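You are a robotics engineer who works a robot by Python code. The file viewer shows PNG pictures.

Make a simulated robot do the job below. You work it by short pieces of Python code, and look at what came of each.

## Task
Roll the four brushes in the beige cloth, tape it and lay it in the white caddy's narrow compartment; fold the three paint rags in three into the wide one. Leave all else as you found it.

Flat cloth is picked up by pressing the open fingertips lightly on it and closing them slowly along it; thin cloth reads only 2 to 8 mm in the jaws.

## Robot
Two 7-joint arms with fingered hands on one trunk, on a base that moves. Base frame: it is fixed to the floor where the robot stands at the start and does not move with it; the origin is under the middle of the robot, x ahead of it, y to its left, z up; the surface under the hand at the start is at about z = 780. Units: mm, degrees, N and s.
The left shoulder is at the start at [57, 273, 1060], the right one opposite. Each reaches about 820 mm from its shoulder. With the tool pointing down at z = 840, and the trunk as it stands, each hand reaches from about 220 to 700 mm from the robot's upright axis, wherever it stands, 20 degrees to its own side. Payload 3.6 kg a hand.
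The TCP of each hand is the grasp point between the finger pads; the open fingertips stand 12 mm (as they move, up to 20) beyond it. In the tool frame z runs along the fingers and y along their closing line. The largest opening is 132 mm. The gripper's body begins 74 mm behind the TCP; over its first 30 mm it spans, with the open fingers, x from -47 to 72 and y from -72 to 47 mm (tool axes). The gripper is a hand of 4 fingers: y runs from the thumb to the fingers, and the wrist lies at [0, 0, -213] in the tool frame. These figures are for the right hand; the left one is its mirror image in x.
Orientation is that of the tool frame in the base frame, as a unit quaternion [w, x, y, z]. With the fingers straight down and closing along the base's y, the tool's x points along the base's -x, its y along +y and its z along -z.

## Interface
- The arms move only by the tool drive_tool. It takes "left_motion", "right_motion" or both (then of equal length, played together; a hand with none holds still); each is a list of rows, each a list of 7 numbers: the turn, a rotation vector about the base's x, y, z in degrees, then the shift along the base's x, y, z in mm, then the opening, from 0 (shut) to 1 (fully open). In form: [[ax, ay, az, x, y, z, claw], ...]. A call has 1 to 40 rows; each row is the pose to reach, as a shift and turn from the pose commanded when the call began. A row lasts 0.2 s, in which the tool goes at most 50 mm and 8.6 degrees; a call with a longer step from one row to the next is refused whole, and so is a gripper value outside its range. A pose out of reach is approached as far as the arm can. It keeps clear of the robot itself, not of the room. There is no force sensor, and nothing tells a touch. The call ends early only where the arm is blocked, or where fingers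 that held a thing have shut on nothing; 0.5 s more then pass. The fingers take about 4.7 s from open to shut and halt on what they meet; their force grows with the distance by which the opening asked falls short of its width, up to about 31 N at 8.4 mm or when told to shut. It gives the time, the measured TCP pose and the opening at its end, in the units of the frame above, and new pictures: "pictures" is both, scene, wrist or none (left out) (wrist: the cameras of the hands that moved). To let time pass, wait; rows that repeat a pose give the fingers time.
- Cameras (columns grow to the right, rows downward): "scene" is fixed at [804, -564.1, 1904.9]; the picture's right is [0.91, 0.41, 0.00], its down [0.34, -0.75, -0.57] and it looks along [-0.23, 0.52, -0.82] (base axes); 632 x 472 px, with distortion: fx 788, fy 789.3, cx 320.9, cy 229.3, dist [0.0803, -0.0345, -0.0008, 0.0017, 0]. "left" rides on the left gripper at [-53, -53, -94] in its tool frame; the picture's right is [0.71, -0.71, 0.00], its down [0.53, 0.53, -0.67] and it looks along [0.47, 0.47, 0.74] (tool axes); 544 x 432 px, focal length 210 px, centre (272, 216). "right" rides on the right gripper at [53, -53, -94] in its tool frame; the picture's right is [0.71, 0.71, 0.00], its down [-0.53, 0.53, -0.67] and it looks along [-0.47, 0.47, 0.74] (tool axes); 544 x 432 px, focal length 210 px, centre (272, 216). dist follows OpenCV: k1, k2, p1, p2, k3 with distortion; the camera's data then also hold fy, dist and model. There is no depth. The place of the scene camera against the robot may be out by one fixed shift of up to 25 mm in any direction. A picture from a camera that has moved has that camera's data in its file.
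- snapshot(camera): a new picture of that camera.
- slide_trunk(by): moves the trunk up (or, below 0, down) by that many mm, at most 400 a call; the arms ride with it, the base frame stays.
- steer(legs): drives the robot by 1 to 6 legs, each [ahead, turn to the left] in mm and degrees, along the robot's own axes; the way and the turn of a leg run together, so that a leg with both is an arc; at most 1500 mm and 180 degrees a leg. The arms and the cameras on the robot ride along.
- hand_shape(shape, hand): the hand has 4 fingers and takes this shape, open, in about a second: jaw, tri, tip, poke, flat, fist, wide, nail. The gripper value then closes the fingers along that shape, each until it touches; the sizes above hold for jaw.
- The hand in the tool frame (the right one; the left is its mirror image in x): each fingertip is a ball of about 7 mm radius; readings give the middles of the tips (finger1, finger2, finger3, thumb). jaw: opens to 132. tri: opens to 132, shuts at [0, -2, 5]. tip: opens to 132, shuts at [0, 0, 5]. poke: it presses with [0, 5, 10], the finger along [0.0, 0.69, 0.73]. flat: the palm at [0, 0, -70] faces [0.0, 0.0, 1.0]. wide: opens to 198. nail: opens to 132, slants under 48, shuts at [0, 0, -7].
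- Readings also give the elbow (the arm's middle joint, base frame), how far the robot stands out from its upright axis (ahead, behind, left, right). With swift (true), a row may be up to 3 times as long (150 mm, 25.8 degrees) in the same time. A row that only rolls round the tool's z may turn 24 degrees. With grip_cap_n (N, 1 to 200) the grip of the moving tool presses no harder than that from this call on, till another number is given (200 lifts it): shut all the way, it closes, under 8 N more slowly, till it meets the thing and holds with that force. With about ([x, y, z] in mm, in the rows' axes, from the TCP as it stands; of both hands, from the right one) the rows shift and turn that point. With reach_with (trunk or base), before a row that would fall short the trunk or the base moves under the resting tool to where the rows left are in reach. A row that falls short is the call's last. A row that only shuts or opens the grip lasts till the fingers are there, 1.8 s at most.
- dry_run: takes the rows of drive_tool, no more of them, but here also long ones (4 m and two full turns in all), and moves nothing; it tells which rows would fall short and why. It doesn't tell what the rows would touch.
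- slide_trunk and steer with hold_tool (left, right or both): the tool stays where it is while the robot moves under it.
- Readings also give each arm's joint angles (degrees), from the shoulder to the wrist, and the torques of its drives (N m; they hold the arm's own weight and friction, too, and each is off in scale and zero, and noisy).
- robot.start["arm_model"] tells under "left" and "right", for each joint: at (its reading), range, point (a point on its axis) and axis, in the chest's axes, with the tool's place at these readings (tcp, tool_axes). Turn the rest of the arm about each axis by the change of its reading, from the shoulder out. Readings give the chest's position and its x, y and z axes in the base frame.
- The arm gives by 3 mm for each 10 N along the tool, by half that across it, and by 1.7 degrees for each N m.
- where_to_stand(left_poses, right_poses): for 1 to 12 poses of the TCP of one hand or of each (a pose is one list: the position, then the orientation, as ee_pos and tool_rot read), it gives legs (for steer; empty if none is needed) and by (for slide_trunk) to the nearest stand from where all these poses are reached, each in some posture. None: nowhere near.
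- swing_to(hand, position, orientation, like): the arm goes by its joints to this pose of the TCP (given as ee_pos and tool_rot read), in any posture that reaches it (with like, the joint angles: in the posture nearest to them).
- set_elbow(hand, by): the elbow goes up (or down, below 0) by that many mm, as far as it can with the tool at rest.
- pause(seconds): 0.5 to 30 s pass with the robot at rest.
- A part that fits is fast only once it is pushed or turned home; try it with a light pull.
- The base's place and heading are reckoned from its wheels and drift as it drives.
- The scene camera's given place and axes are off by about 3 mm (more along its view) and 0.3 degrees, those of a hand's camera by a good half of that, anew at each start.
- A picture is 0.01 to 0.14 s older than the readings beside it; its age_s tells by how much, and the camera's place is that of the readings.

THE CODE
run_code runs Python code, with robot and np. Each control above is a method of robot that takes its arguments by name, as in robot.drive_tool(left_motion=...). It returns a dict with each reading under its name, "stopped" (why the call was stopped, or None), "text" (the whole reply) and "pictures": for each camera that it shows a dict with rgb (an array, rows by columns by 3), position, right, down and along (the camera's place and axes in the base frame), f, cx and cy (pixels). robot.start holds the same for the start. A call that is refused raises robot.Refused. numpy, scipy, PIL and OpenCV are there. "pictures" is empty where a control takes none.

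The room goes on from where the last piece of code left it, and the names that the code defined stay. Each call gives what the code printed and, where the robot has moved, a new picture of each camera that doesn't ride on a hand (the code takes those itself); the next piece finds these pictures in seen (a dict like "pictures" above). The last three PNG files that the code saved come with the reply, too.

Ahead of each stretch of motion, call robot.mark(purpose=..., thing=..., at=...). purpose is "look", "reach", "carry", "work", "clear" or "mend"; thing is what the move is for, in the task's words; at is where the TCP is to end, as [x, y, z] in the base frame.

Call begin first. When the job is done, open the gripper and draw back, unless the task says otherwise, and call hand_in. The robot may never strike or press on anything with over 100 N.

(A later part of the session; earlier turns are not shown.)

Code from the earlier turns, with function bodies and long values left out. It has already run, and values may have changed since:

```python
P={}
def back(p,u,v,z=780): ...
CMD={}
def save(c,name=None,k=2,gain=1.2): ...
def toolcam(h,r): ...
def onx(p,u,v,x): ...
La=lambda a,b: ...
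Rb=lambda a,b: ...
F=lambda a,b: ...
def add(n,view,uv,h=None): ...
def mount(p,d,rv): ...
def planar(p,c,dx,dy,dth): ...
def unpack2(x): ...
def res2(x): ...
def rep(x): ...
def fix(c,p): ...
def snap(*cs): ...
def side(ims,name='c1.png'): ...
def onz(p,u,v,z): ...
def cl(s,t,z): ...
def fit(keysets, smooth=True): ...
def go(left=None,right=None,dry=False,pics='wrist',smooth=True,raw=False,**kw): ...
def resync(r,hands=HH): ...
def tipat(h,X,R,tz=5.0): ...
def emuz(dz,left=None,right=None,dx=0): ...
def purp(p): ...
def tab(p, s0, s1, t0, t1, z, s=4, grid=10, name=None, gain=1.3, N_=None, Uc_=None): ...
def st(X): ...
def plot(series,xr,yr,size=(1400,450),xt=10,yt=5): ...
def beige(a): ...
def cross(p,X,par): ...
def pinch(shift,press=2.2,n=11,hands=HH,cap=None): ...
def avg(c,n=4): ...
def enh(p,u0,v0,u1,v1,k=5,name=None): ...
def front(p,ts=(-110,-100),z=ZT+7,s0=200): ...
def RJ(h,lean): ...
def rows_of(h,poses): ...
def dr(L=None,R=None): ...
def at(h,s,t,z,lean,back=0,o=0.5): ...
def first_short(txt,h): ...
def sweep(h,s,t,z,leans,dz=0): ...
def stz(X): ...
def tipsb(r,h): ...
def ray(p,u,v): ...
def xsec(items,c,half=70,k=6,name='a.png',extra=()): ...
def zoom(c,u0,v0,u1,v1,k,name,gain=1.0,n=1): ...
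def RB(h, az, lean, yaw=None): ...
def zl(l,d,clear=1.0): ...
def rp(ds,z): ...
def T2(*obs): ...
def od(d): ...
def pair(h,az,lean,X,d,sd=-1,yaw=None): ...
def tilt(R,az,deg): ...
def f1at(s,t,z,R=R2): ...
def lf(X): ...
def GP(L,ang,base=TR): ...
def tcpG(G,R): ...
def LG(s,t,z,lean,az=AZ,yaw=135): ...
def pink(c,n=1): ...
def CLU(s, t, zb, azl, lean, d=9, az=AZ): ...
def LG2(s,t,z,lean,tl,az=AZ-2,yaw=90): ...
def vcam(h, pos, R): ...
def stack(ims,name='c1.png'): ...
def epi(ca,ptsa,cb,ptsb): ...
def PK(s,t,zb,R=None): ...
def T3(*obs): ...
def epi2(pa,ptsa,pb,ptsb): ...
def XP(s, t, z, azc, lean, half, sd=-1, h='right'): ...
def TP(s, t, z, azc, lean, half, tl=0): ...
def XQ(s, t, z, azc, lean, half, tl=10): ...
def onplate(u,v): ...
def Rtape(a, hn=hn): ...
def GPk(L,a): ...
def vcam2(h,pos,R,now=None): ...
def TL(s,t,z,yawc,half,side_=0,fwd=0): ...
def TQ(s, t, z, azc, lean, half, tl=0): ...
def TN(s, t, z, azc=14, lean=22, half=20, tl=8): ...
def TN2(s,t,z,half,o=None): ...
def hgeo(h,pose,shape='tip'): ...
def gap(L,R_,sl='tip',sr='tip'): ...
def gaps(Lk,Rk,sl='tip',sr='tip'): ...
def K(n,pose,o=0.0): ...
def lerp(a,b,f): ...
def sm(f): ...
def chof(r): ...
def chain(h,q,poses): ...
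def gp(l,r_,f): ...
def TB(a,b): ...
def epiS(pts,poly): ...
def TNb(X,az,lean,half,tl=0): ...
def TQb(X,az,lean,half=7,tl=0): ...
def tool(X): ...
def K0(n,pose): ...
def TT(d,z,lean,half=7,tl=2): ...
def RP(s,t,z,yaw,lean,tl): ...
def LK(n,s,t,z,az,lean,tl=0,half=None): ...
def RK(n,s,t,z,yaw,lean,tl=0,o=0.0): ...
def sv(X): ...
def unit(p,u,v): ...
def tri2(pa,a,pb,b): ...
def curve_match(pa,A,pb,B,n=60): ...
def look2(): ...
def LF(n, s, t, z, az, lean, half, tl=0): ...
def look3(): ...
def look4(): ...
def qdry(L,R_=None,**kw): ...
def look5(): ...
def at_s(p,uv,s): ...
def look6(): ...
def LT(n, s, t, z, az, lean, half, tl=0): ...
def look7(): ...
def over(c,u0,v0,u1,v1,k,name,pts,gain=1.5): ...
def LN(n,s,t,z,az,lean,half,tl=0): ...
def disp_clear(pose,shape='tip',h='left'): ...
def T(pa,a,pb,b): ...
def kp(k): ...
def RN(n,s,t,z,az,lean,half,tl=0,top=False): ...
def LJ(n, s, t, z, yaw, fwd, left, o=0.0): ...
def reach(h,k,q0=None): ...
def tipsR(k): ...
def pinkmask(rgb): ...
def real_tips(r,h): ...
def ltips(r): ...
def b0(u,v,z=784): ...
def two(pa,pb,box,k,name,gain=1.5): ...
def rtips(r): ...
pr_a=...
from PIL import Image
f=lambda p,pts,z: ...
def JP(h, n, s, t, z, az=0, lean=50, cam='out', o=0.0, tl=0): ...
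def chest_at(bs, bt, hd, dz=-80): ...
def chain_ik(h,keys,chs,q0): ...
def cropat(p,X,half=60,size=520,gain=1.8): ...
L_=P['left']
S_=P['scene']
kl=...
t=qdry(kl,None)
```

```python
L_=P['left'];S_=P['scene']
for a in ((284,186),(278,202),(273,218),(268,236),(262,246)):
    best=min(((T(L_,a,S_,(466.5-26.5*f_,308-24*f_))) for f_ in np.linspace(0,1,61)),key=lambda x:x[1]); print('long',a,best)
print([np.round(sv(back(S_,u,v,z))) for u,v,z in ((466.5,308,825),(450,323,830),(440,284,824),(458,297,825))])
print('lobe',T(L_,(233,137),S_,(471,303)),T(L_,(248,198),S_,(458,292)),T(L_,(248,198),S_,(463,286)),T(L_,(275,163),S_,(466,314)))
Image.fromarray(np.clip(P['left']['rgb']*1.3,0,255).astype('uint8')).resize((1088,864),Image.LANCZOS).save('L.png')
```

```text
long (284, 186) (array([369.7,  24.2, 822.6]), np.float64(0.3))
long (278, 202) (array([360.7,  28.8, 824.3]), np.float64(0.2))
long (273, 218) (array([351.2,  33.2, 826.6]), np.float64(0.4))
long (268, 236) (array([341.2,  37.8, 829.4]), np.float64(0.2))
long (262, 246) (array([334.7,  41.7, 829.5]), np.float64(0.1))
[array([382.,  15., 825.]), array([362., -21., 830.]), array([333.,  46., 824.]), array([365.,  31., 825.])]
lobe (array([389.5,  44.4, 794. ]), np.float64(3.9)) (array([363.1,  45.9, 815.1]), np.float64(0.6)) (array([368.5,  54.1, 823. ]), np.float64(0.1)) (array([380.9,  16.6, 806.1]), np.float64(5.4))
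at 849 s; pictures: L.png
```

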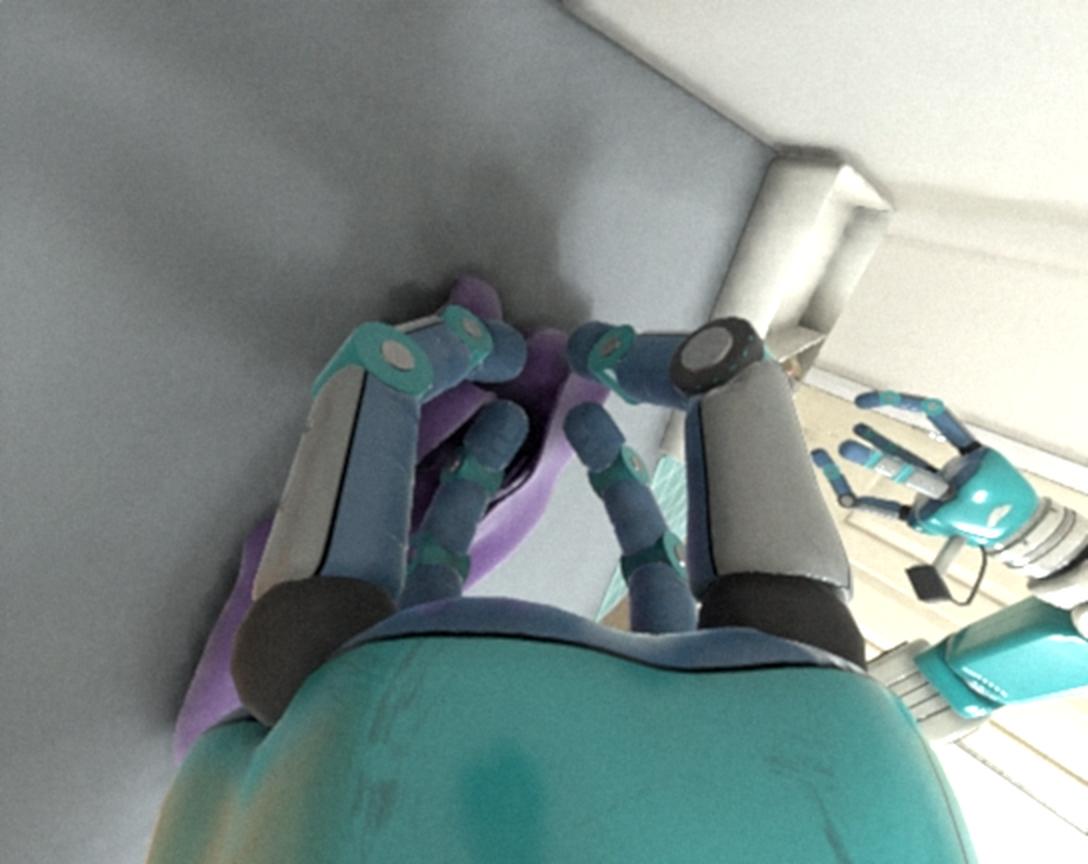

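```python
kl=[JP('left',2,363,33,827.5,-74,40,'out',0.125),JP('left',4,359,16,827,-74,40,'out',0.125)]
t=qdry(kl,None); print(t[:100])
if t.startswith('every'):
    r=go(kl,None,pics='none')
    print([np.round(sv(x),1) for x in ltips(r)])
    snap()
    zoom('left',190,90,360,250,6,'Lz.png',1.6,4)
    zoom('scene',410,250,500,365,8,'Sz.png',1.8,6)
```

```text
every row is in reach
left fingertips at the last pose, as now bent (base frame): [[777.0, 80.0, 819
t 850.2 stopped None
left pos [767.7  70.3 829.8] d [-0.1  0.1 -1. ] rot err [-0.2 -0.  -0. ] w 17.2 q [104.  23. -81.  42. -54.  58.   0.] tq [17.62, 4.39, 3.92, -0.91, 0.34, -0.34, 0.04]
   tips [[-14.4, 0.4, 4.8], [-0.7, 13.8, 5.0], [15.1, -0.4, 5.6], [0.0, -15.2, 5.6]]
[array([366.2,  26.6, 819.4]), array([347.9,  21.1, 819.4]), array([351.4,   4.8, 832.6]), array([371.7,  10.8, 832.5])]
at 850 s; pictures: scene, Lz.png, Sz.png
```

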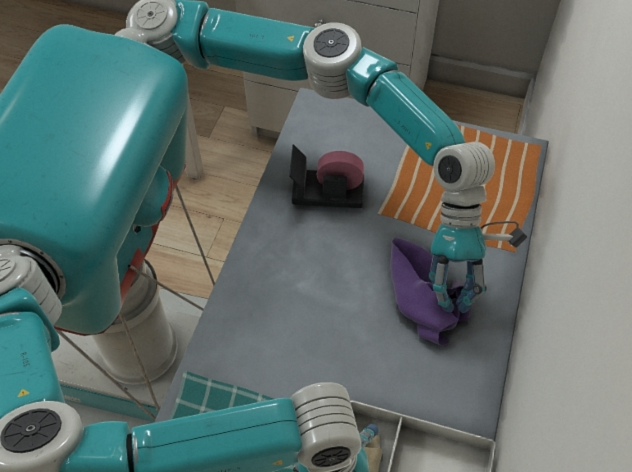

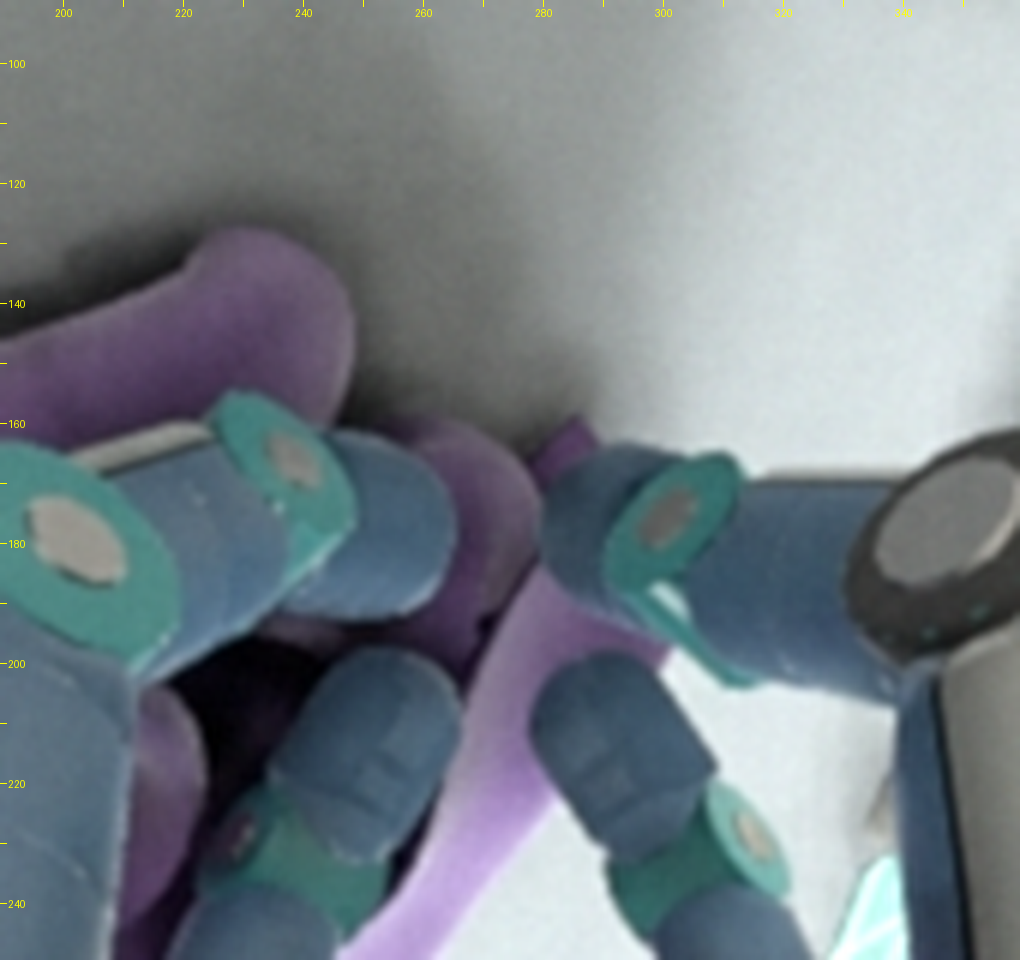

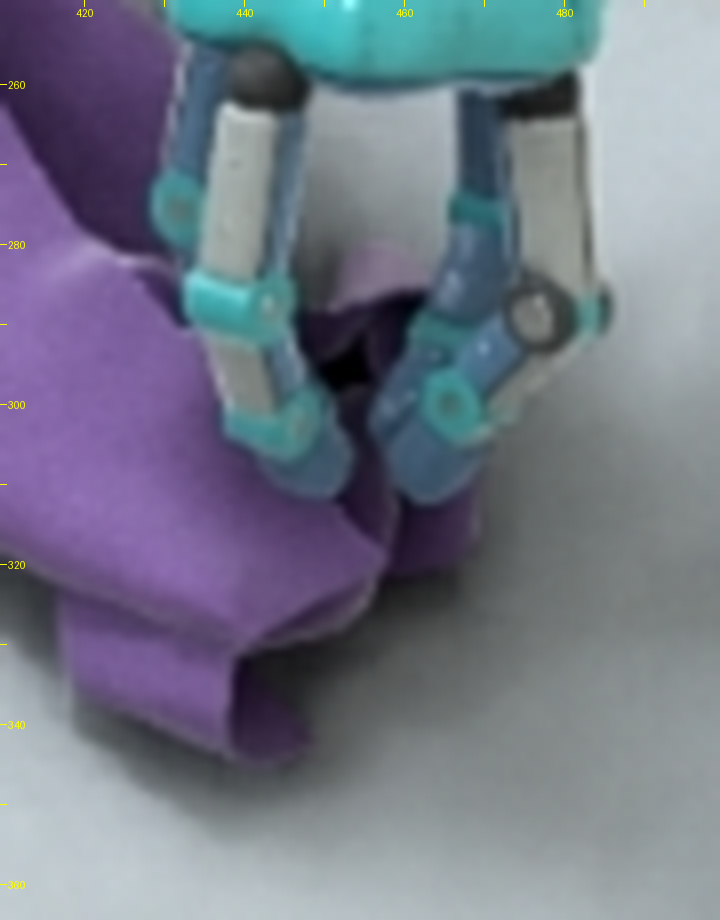

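```python
L_=P['left'];S_=P['scene']
for a in ((279,185),(270,198),(265,212),(259,232),(250,245)):
    best=min(((T(L_,a,S_,(457.5-27*f_,319-32*f_))) for f_ in np.linspace(0,1,61)),key=lambda x:x[1]); print('long',a,best)
print([np.round(sv(back(S_,u,v,z))) for u,v,z in ((457.5,319,823),(440,330,830),(451,312,824),(430,283,824))])
print('lobe',T(L_,(230,128),S_,(469,316)),T(L_,(264,160),S_,(459,315)),T(L_,(216,204),S_,(452,287)))
```

```text
long (279, 185) (array([362. ,   4.6, 818.3]), np.float64(0.1))
long (270, 198) (array([354.1,  10.7, 819. ]), np.float64(0.1))
long (265, 212) (array([346.3,  15.4, 822. ]), np.float64(0.1))
long (259, 232) (array([335.8,  21.5, 826.6]), np.float64(0.2))
long (250, 245) (array([327.9,  27.6, 827.4]), np.float64(0.0))
[array([372.,  -7., 823.]), array([350., -37., 830.]), array([360.,   2., 824.]), array([317.,  43., 824.])]
lobe (array([388.5,  24.8, 787.3]), np.float64(2.0)) (array([373.8,  10.5, 806.2]), np.float64(0.9)) (array([354.2,  48.9, 817.7]), np.float64(4.5))
at 850 s; pictures: none, as the robot has not moved
```

```python
kl=[JP('left',3,362,14,824,-78,40,'out',0.28),JP('left',2,360,6,823.5,-78,40,'out',0.28)]
t=qdry(kl,None); print(t[:100])
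if t.startswith('every'):
    r=go(kl,None,pics='none')
    print([np.round(sv(x),1) for x in ltips(r)])
    snap()
    zoom('left',190,90,360,260,6,'Lz.png',1.6,4)
    zoom('scene',410,250,500,365,8,'Sz.png',1.8,6)
```

```text
every row is in reach
left fingertips at the last pose, as now bent (base frame): [[779.0, 68.0, 816
t 851.7 stopped None
left pos [771.   61.2 826.3] d [ 0.9  0.8 -1. ] rot err [-0.3  0.2  0.1] w 37.8 q [104.  17. -79.  30. -52.  64.  -8.] tq [17.73, 4.75, 2.74, -0.52, 0.46, -0.34, 0.16]
   tips [[-25.4, -0.1, 4.7], [-0.3, 24.8, 4.5], [25.6, -0.4, 4.4], [0.2, -25.7, 4.8]]
[array([375.7,  24. , 811.1]), array([341.1,  16.6, 811.5]), array([346.5, -10.4, 834.9]), array([381.6,  -3.1, 834.4])]
at 852 s; pictures: scene, Lz.png, Sz.png
```

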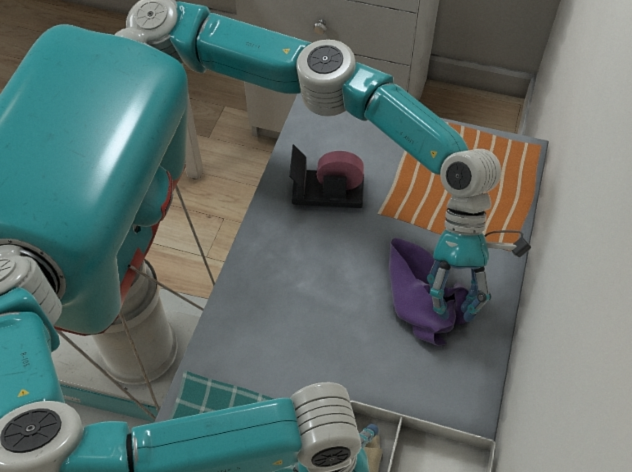

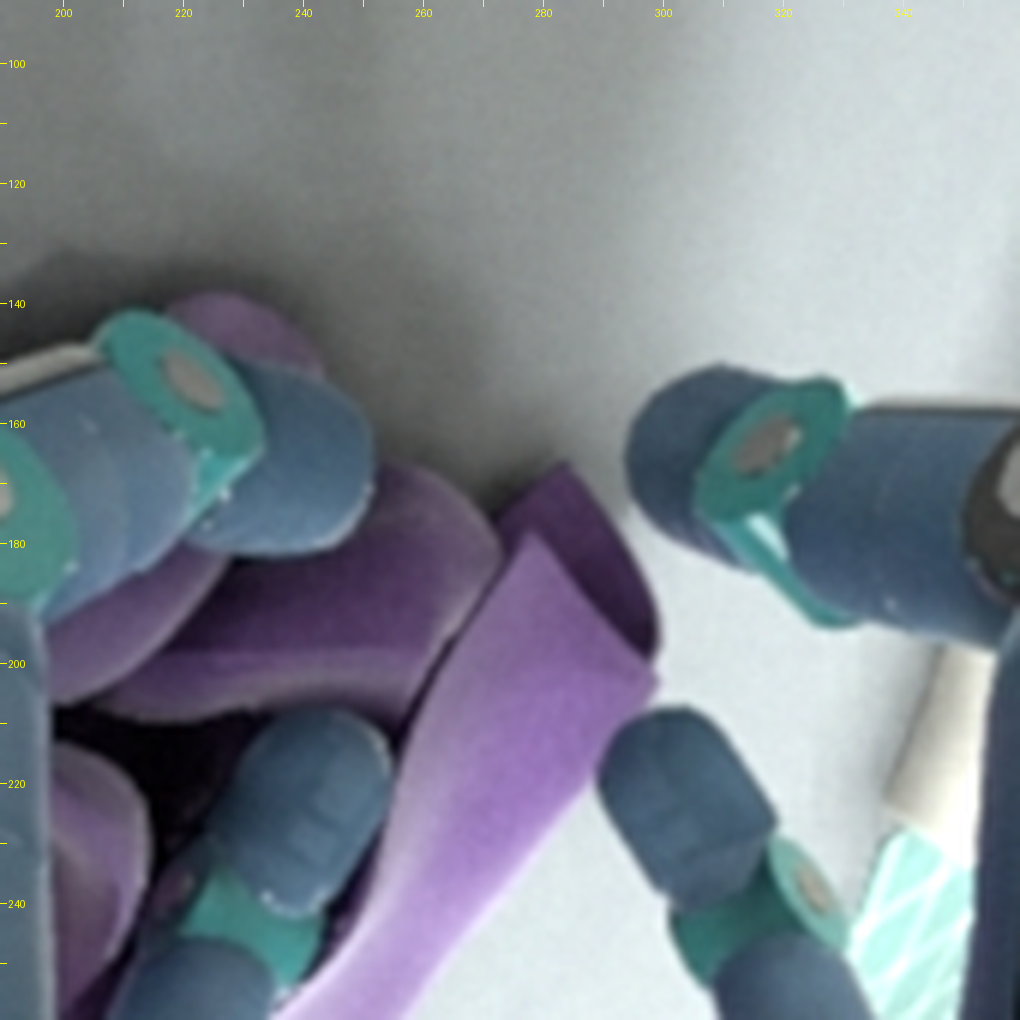

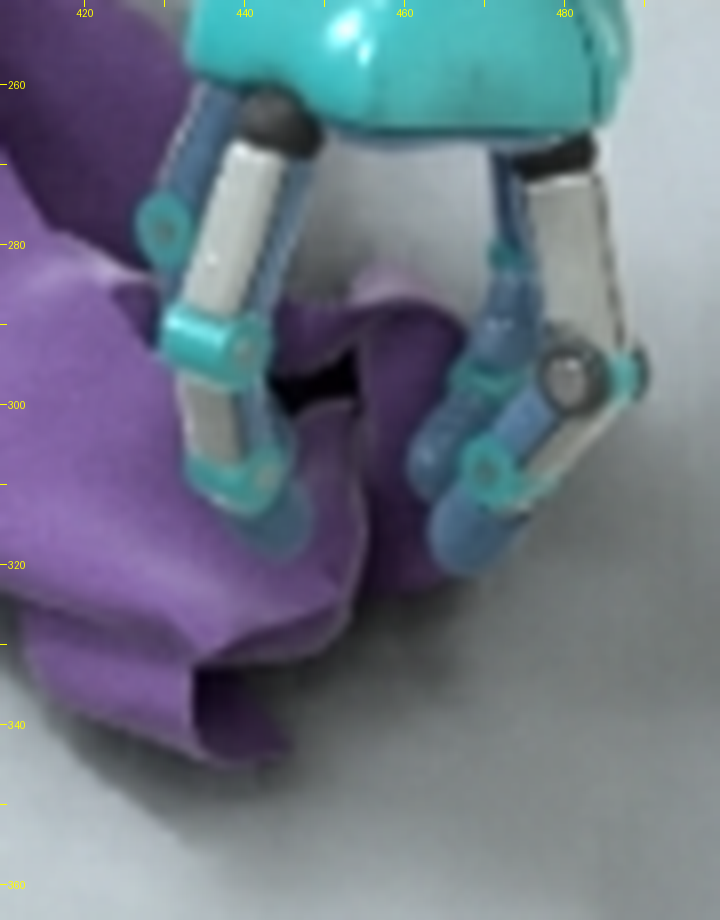

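```python
kl=[JP('left',3,362,12,850,-76,38,'out',0.34),JP('left',6,352,-14,862,-42,30,'out',0.5)]
t=qdry(kl,None); print(t[:100])
if t.startswith('every'):
    robot.mark(purpose='mend',thing='corner of the purple rag',at=[float(x) for x in kl[-1][1]])
    r=go(kl,None,pics='none')
    print([np.round(sv(x),1) for x in ltips(r)])
    snap()
    zoom('left',150,70,390,300,4,'Lz.png',1.6,4)
    zoom('scene',380,230,500,365,7,'Sz.png',1.8,6)
```

```text
every row is in reach
left fingertips at the last pose, as now bent (base frame): [[763.0, 60.0, 852
t 854.0 stopped None
left pos [764.2  37.9 865.6] d [ 0.9 -0.2 -0.7] rot err [ 0.1 -0.1  0.1] w 65.9 q [120.  17. -99.  47. -60.  55.  51.] tq [15.99, 6.37, 3.61, -2.79, 0.03, -0.37, 0.01]
   tips [[-40.8, -0.2, 4.1], [-0.3, 40.1, 4.4], [39.5, -0.6, 4.1], [0.2, -38.4, 3.5]]
[array([353.4,  24.2, 847.8]), array([315.5, -18.5, 847.4]), array([352.4, -50.9, 876.2]), array([387.9,  -9.4, 876.3])]
at 854 s; pictures: scene, Lz.png, Sz.png
```

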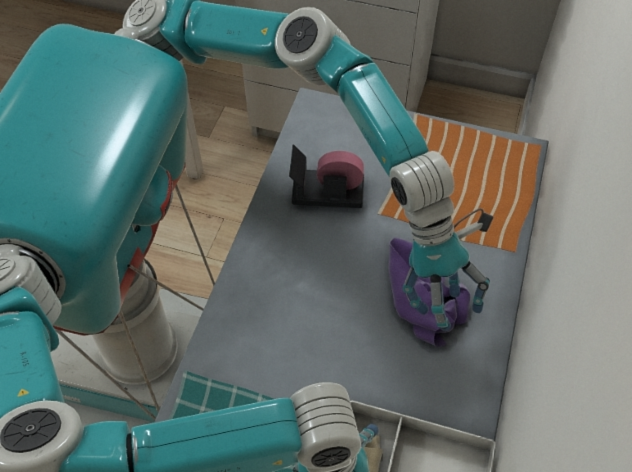

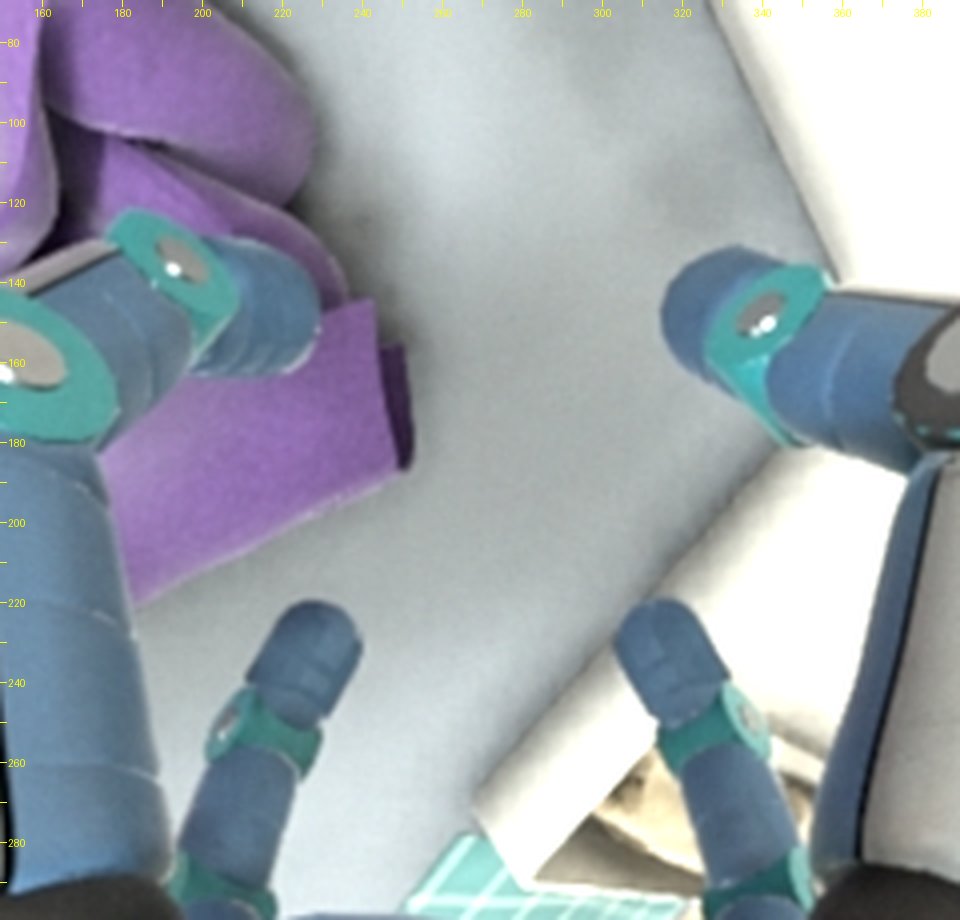

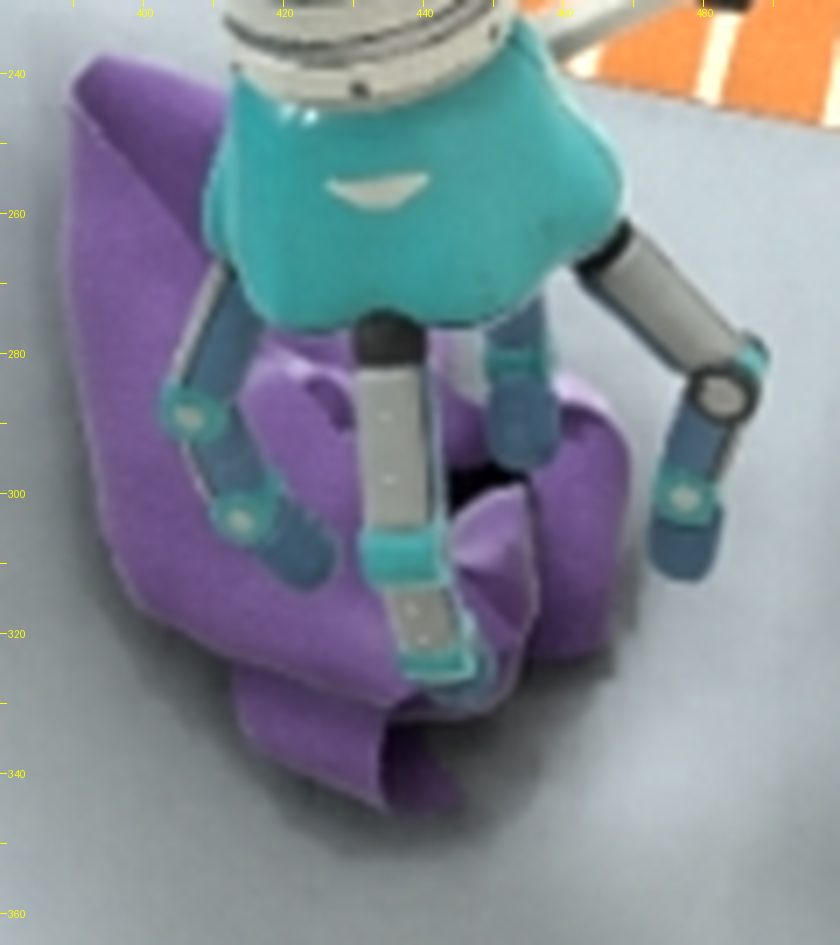

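```python
La_=L_  # picture before the last but one
L2=P['left'];S2=P['scene']
for z in (805,812,820,828):
    print(z,[np.round(sv(back(L2,u,v,z)))[:2].tolist() for u,v in ((242.5,144),(247.5,187),(184,220),(174,183),(250,156),(252,186))])
print('C1',T(L2,(242.5,144),S2,(451.5,322.5)),'fold end',T(L2,(247.5,187),S2,(435,330.5)))
for a in ((184,220),(215,203)):
    print(a,min((T(L2,a,S2,(435-35*f_,330.5-14*f_)) for f_ in np.linspace(0,1.2,61)),key=lambda x:x[1]))
```

```text
805 [[365.0, -11.0], [340.0, -40.0], [290.0, -11.0], [314.0, 12.0], [362.0, -23.0], [343.0, -43.0]]
812 [[365.0, -7.0], [342.0, -35.0], [293.0, -7.0], [317.0, 16.0], [362.0, -18.0], [344.0, -38.0]]
820 [[365.0, -2.0], [343.0, -28.0], [298.0, -2.0], [320.0, 19.0], [362.0, -12.0], [346.0, -31.0]]
828 [[365.0, 3.0], [344.0, -22.0], [302.0, 3.0], [322.0, 23.0], [363.0, -7.0], [347.0, -24.0]]
C1 (array([365.1,  -8.1, 810. ]), np.float64(0.6)) fold end (array([342.7, -32.1, 815.1]), np.float64(1.2))
(184, 220) (array([286.1, -15.4, 798.2]), np.float64(0.4))
(215, 203) (array([314.5, -23.5, 806.2]), np.float64(0.1))
at 854 s; pictures: none, as the robot has not moved
```

```python
kl=[JP('left',4,343,-13,830,-32,25,'out',0.45),JP('left',3,343,-13,812,-30,24,'out',0.44)]
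kc=[JP('left',10,345,-14.5,813,-30,24,'out',0.0),JP('left',2,345,-14.5,813,-30,24,'out',0.0)]
t=qdry(kl+kc,None); print(t[:100])
if t.startswith('every'):
    robot.mark(purpose='reach',thing='corner of the purple rag',at=[float(x) for x in kl[-1][1]])
    r=go(kl,None,pics='none')
    print([np.round(sv(x),1) for x in ltips(r)])
    snap()
    zoom('left',150,70,390,300,4,'Lz0.png',1.6,2)
    r=go(kc,None,pics='none',grip_cap_n=15,smooth=False)
    snap()
    zoom('left',150,70,390,300,4,'Lz.png',1.6,4)
    zoom('scene',380,230,500,365,7,'Sz.png',1.8,6)
```

```text
every row is in reach
left fingertips at the last pose, as now bent (base frame): [[746.0, 72.0, 801
t 855.8 stopped None
left pos [754.7  37.6 815.1] d [ 0.3  0.2 -1.5] rot err [0.  0.2 0.1] w 57.7 q [ 119.   12. -105.   44.  -62.   57.   65.] tq [16.02, 6.21, 2.51, -2.78, -0.11, -0.3, 0.16]
   tips [[-35.4, 0.0, 5.1], [0.1, 36.2, 6.1], [36.2, -0.3, 5.4], [0.0, -35.9, 5.8]]
[array([335.9,  20.2, 800.3]), array([310.6, -23.7, 799.2]), array([351.2, -46.7, 820.6]), array([376.3,  -2.6, 820. ])]
t 859.7 stopped None
left pos [757.3  36.7 816.8] d [ 0.7  0.5 -0.8] rot err [-0.1  0.1  0. ] w 17.6 q [ 118.   11. -104.   43.  -61.   58.   64.] tq [15.75, 5.76, 2.71, -2.97, 0.02, -0.31, 0.17]
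   tips [[-9.2, -0.5, 1.8], [-0.2, 8.9, 2.3], [7.4, -0.5, 1.7], [-0.4, -10.4, 1.9]]
at 860 s; pictures: scene, Lz0.png, Lz.png, Sz.png
```

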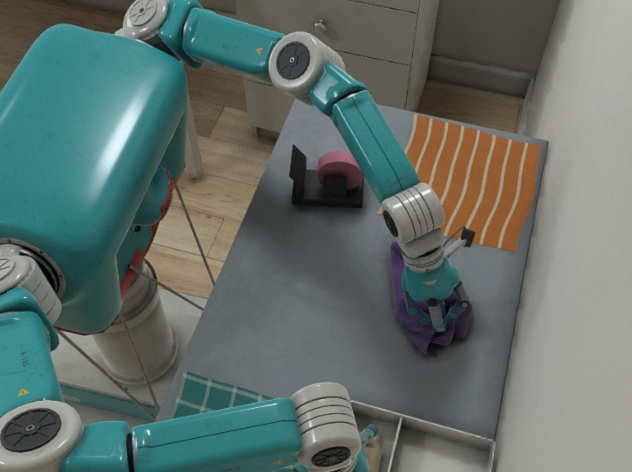

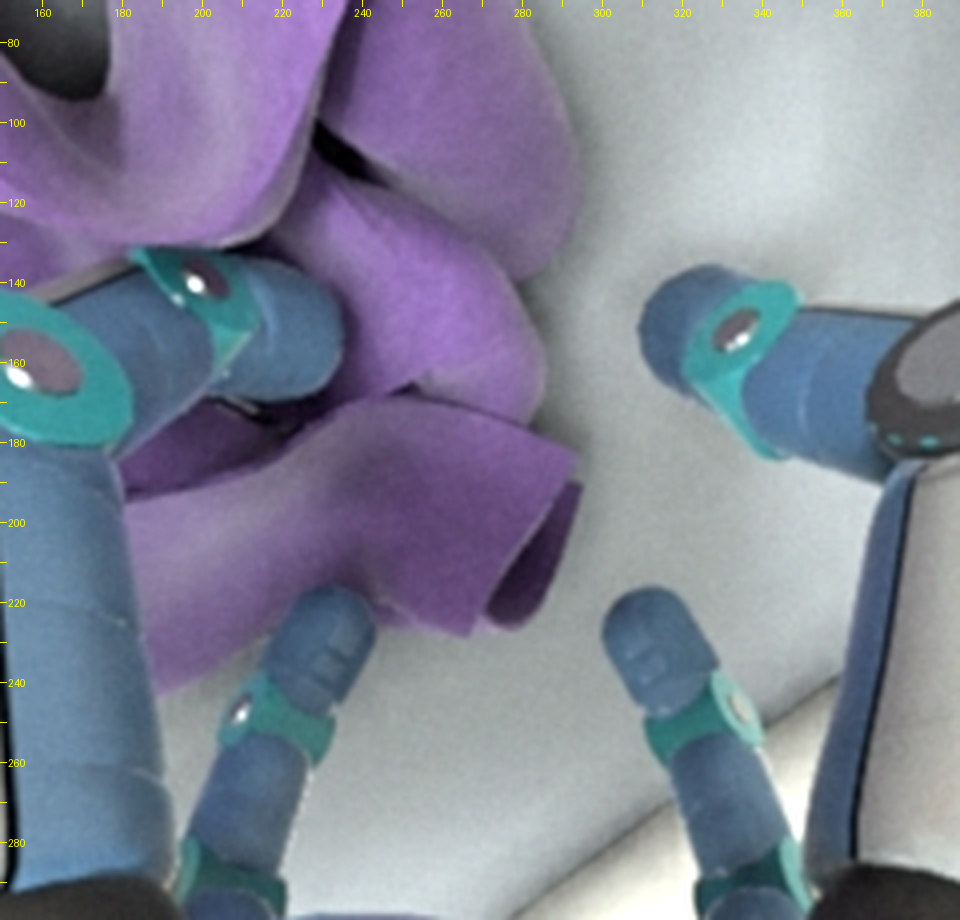

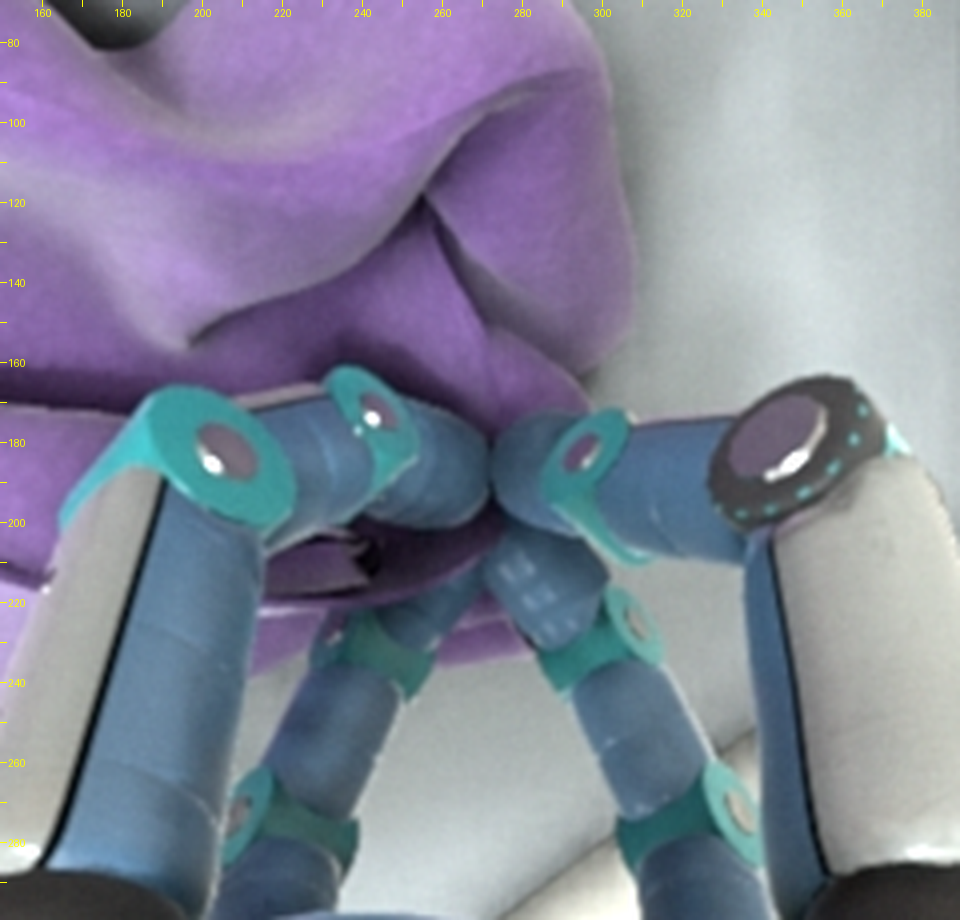

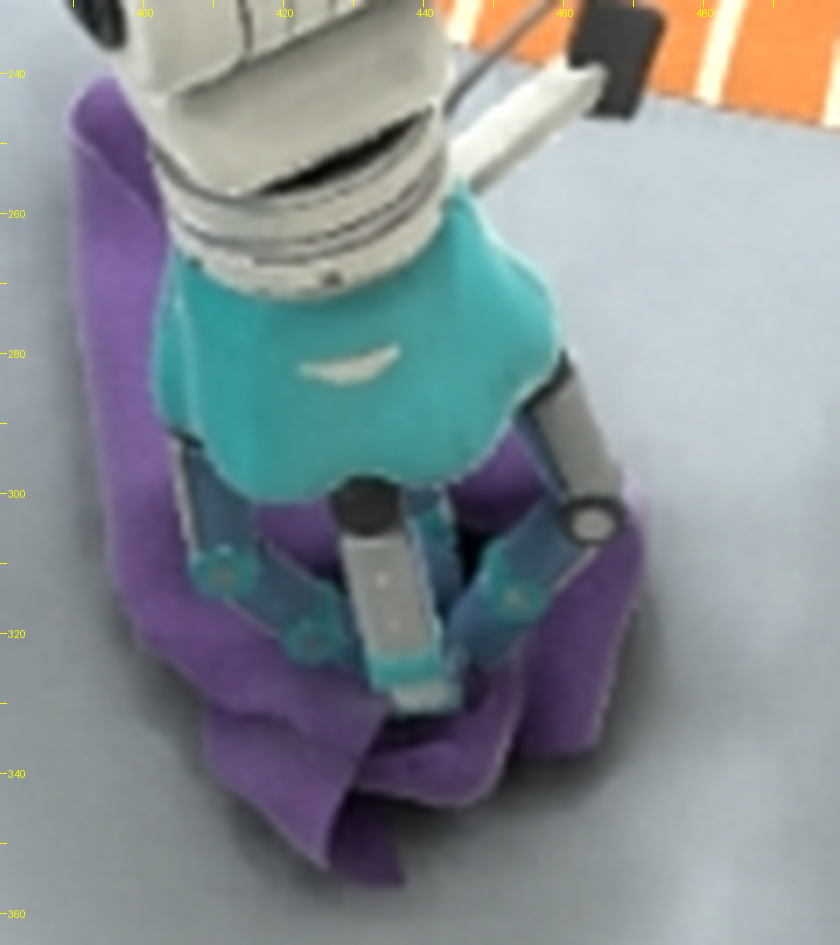

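```python
kl=[JP('left',5,325,-12,880,-32,28,'out',0.0),JP('left',8,270,-5,1020,-40,45,'out',0.0)]
t=qdry(kl,None); print(t[:100])
if t.startswith('every'):
    robot.mark(purpose='work',thing='shake out the purple rag',at=[float(x) for x in JP('left',8,240,0,1150,-45,60,'out',0.0)[1]])
    r=go(kl,None,pics='none')
    snap()
    Image.fromarray(np.clip(P['left']['rgb']*1.3,0,255).astype('uint8')).resize((1088,864),Image.LANCZOS).save('L.png')
    zoom('scene',320,160,500,370,5,'Sz.png',1.8,6)
```

```text
every row is in reach
left fingertips at the last pose, as now bent (base frame): [[681.0, 45.0, 101
t 862.8 stopped None
left pos [ 680.7   38.8 1022.7] d [ 0.8  0.4 -0.8] rot err [-0.1 -0.1  0.1] w 17.6 q [ 139.   39. -101.   83.  -67.   43.   76.] tq [13.21, 3.69, 3.69, -4.04, -0.01, -0.54, 0.03]
   tips [[-9.2, -0.5, 1.8], [-0.2, 8.9, 2.3], [7.4, -0.5, 1.7], [-0.4, -10.4, 1.9]]
at 864 s; pictures: scene, L.png, Sz.png
```

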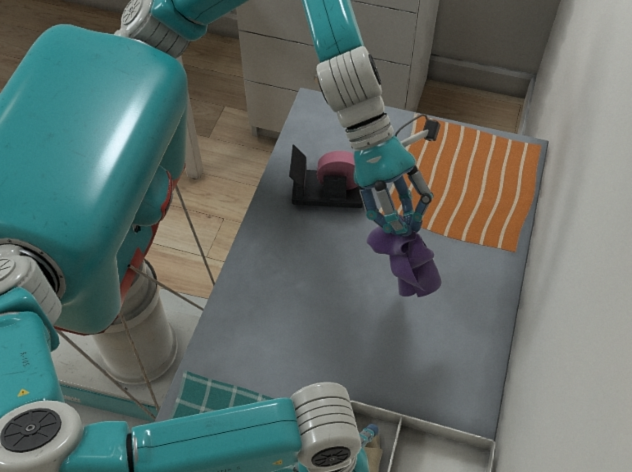

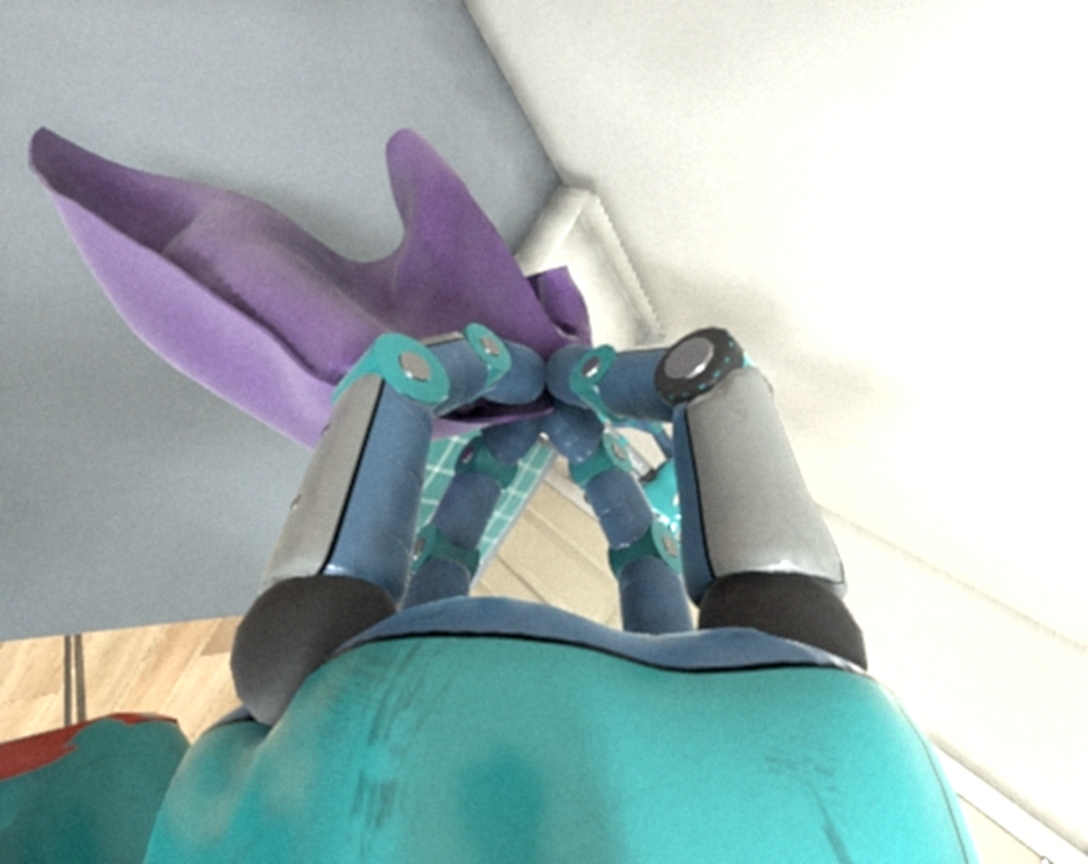

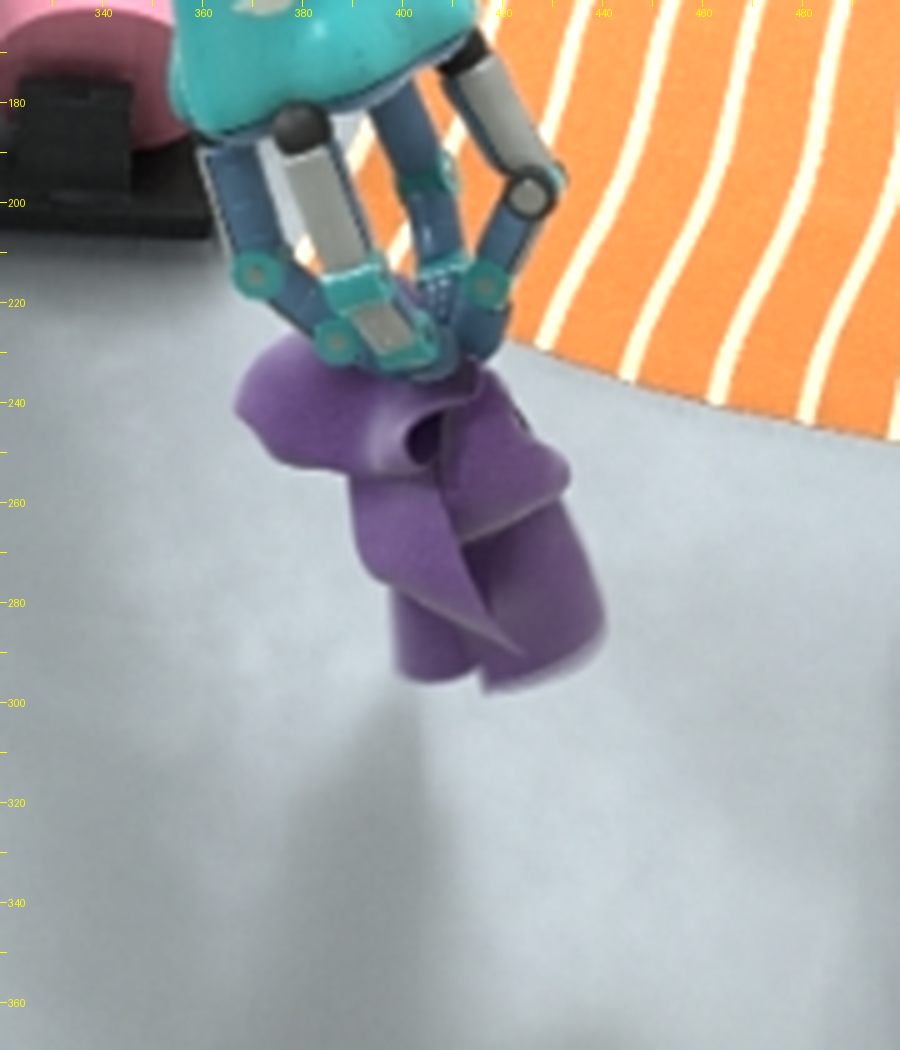

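```python
L_=P['left'];S_=P['scene']
zoom('left',0,30,320,240,4,'Lz.png',1.7,6)
zoom('scene',355,215,450,310,10,'Sz.png',2.2,10)
for a in ((283.5,133),(266,137),(200,65),(20,64),(15,80),(110,102)):
    print(a,[(b,)+T(L_,a,S_,b) for b in ((424,290),(416,298),(433,255),(440,286),(400,293),(367,240),(411,268),(394,274)) if T(L_,a,S_,b)[1]<12])
```

```text
(283.5, 133) [((433, 255), array([314.8, -14.7, 990.8]), np.float64(1.1)), ((440, 286), array([331.4, -45.1, 964.1]), np.float64(7.3))]
(266, 137) [((424, 290), array([316.7, -46.4, 948.3]), np.float64(4.1)), ((433, 255), array([310.5, -10.5, 982.5]), np.float64(9.5))]
(200, 65) [((433, 255), array([316.9,  25.7, 932.9]), np.float64(7.2)), ((440, 286), array([335.6,   4.8, 886.3]), np.float64(2.8))]
(20, 64) [((394, 274), array([253.5,  75.6, 770.1]), np.float64(1.9))]
(15, 80) []
(110, 102) [((400, 293), array([271.5,  21.3, 806.3]), np.float64(7.4)), ((394, 274), array([263.8,  30.8, 843.5]), np.float64(7.4))]
at 865 s; pictures: Lz.png, Sz.png
```

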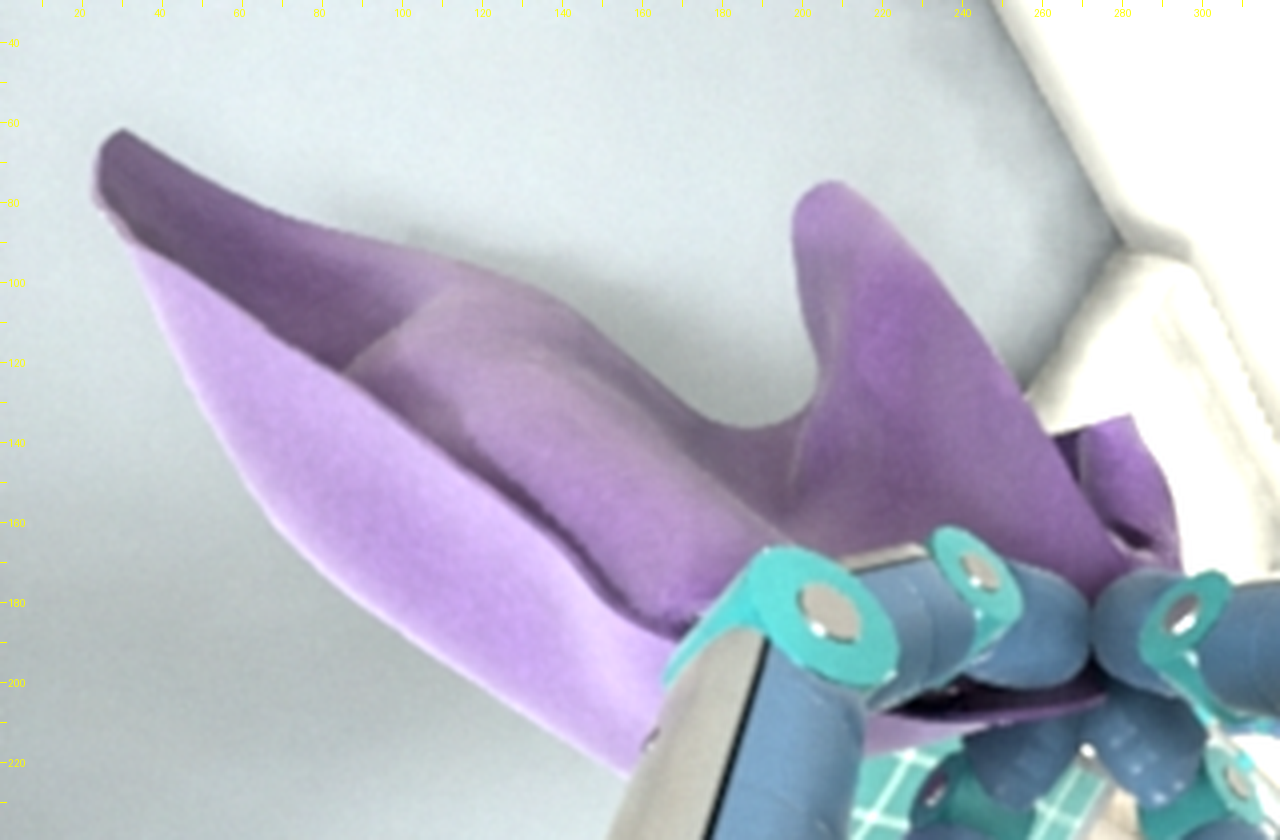

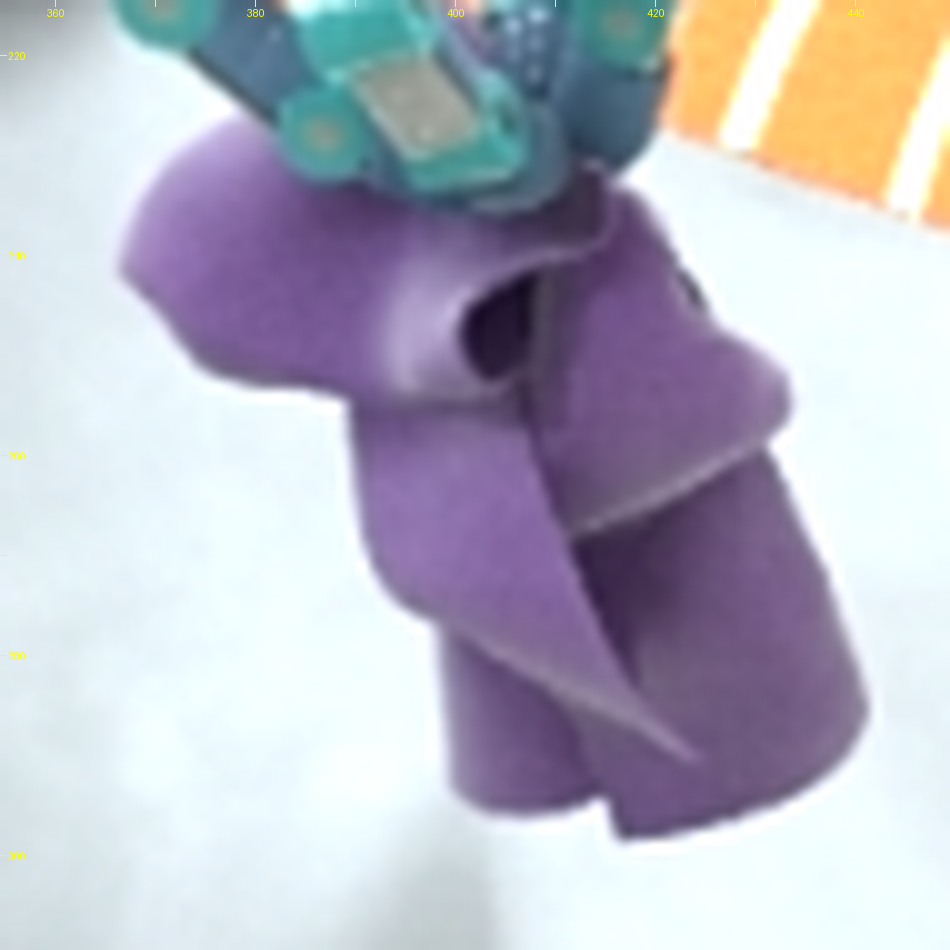

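```python
chn=chof(r); qR0=np.array(r['right_joint angles'])
kr=[JP('right',7,272,-260,915,35,35,'in',0.7),JP('right',7,275,-165,935,65,65,'in',0.35)]
print(chain_ik('right',kr,[chn]*2,qR0),gap(CMD['left'],kp(kr[-1]),'jaw','jaw')[0])
robot.mark(purpose='reach',thing='a free corner of the purple rag',at=[float(x) for x in kr[-1][1]])
r=robot.hand_shape(shape='jaw',hand='right'); CMD['right'][2]=1.0
t=qdry(None,kr); print(t[:200])
if t.startswith('every'):
    r=go(None,kr,pics='none')
    snap()
    Image.fromarray(np.clip(P['right']['rgb']*1.5,0,255).astype('uint8')).resize((1088,864),Image.LANCZOS).save('R.png')
    zoom('scene',340,205,470,370,6,'Sz.png',2.0,6)
```

```text
[(0.0, [118, 90, -97, 106, 108, -54, 51], 37, [-68, -497, 1088]), (0.0, [94, 88, -79, 104, 150, -33, -8], 13, [-49, -504, 1039])] 138.9
every row is in reach
right fingertips at the last pose, as now bent (base frame): [[665.0, -85.0, 980.0], [761.0, -117.0, 981.0], [747.0, -157.0, 889.0], [651.0, -126.0, 889.0]]
t 868.9 stopped None
right pos [ 705.  -126.2  938.1] d [0.8 0.1 1. ] rot err [ 0.  -0.2  0.1] w 45.2 q [ 93.  88. -78. 104. 150. -33.  -8.] tq [12.37, 5.26, 4.22, -0.76, 0.27, 0.3, 0.11]
   tips [[28.9, -0.7, 5.4], [0.5, 28.1, 4.6], [-28.0, 0.7, 4.6], [0.5, -28.2, 4.6]]
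at 869 s; pictures: scene, R.png, Sz.png
```

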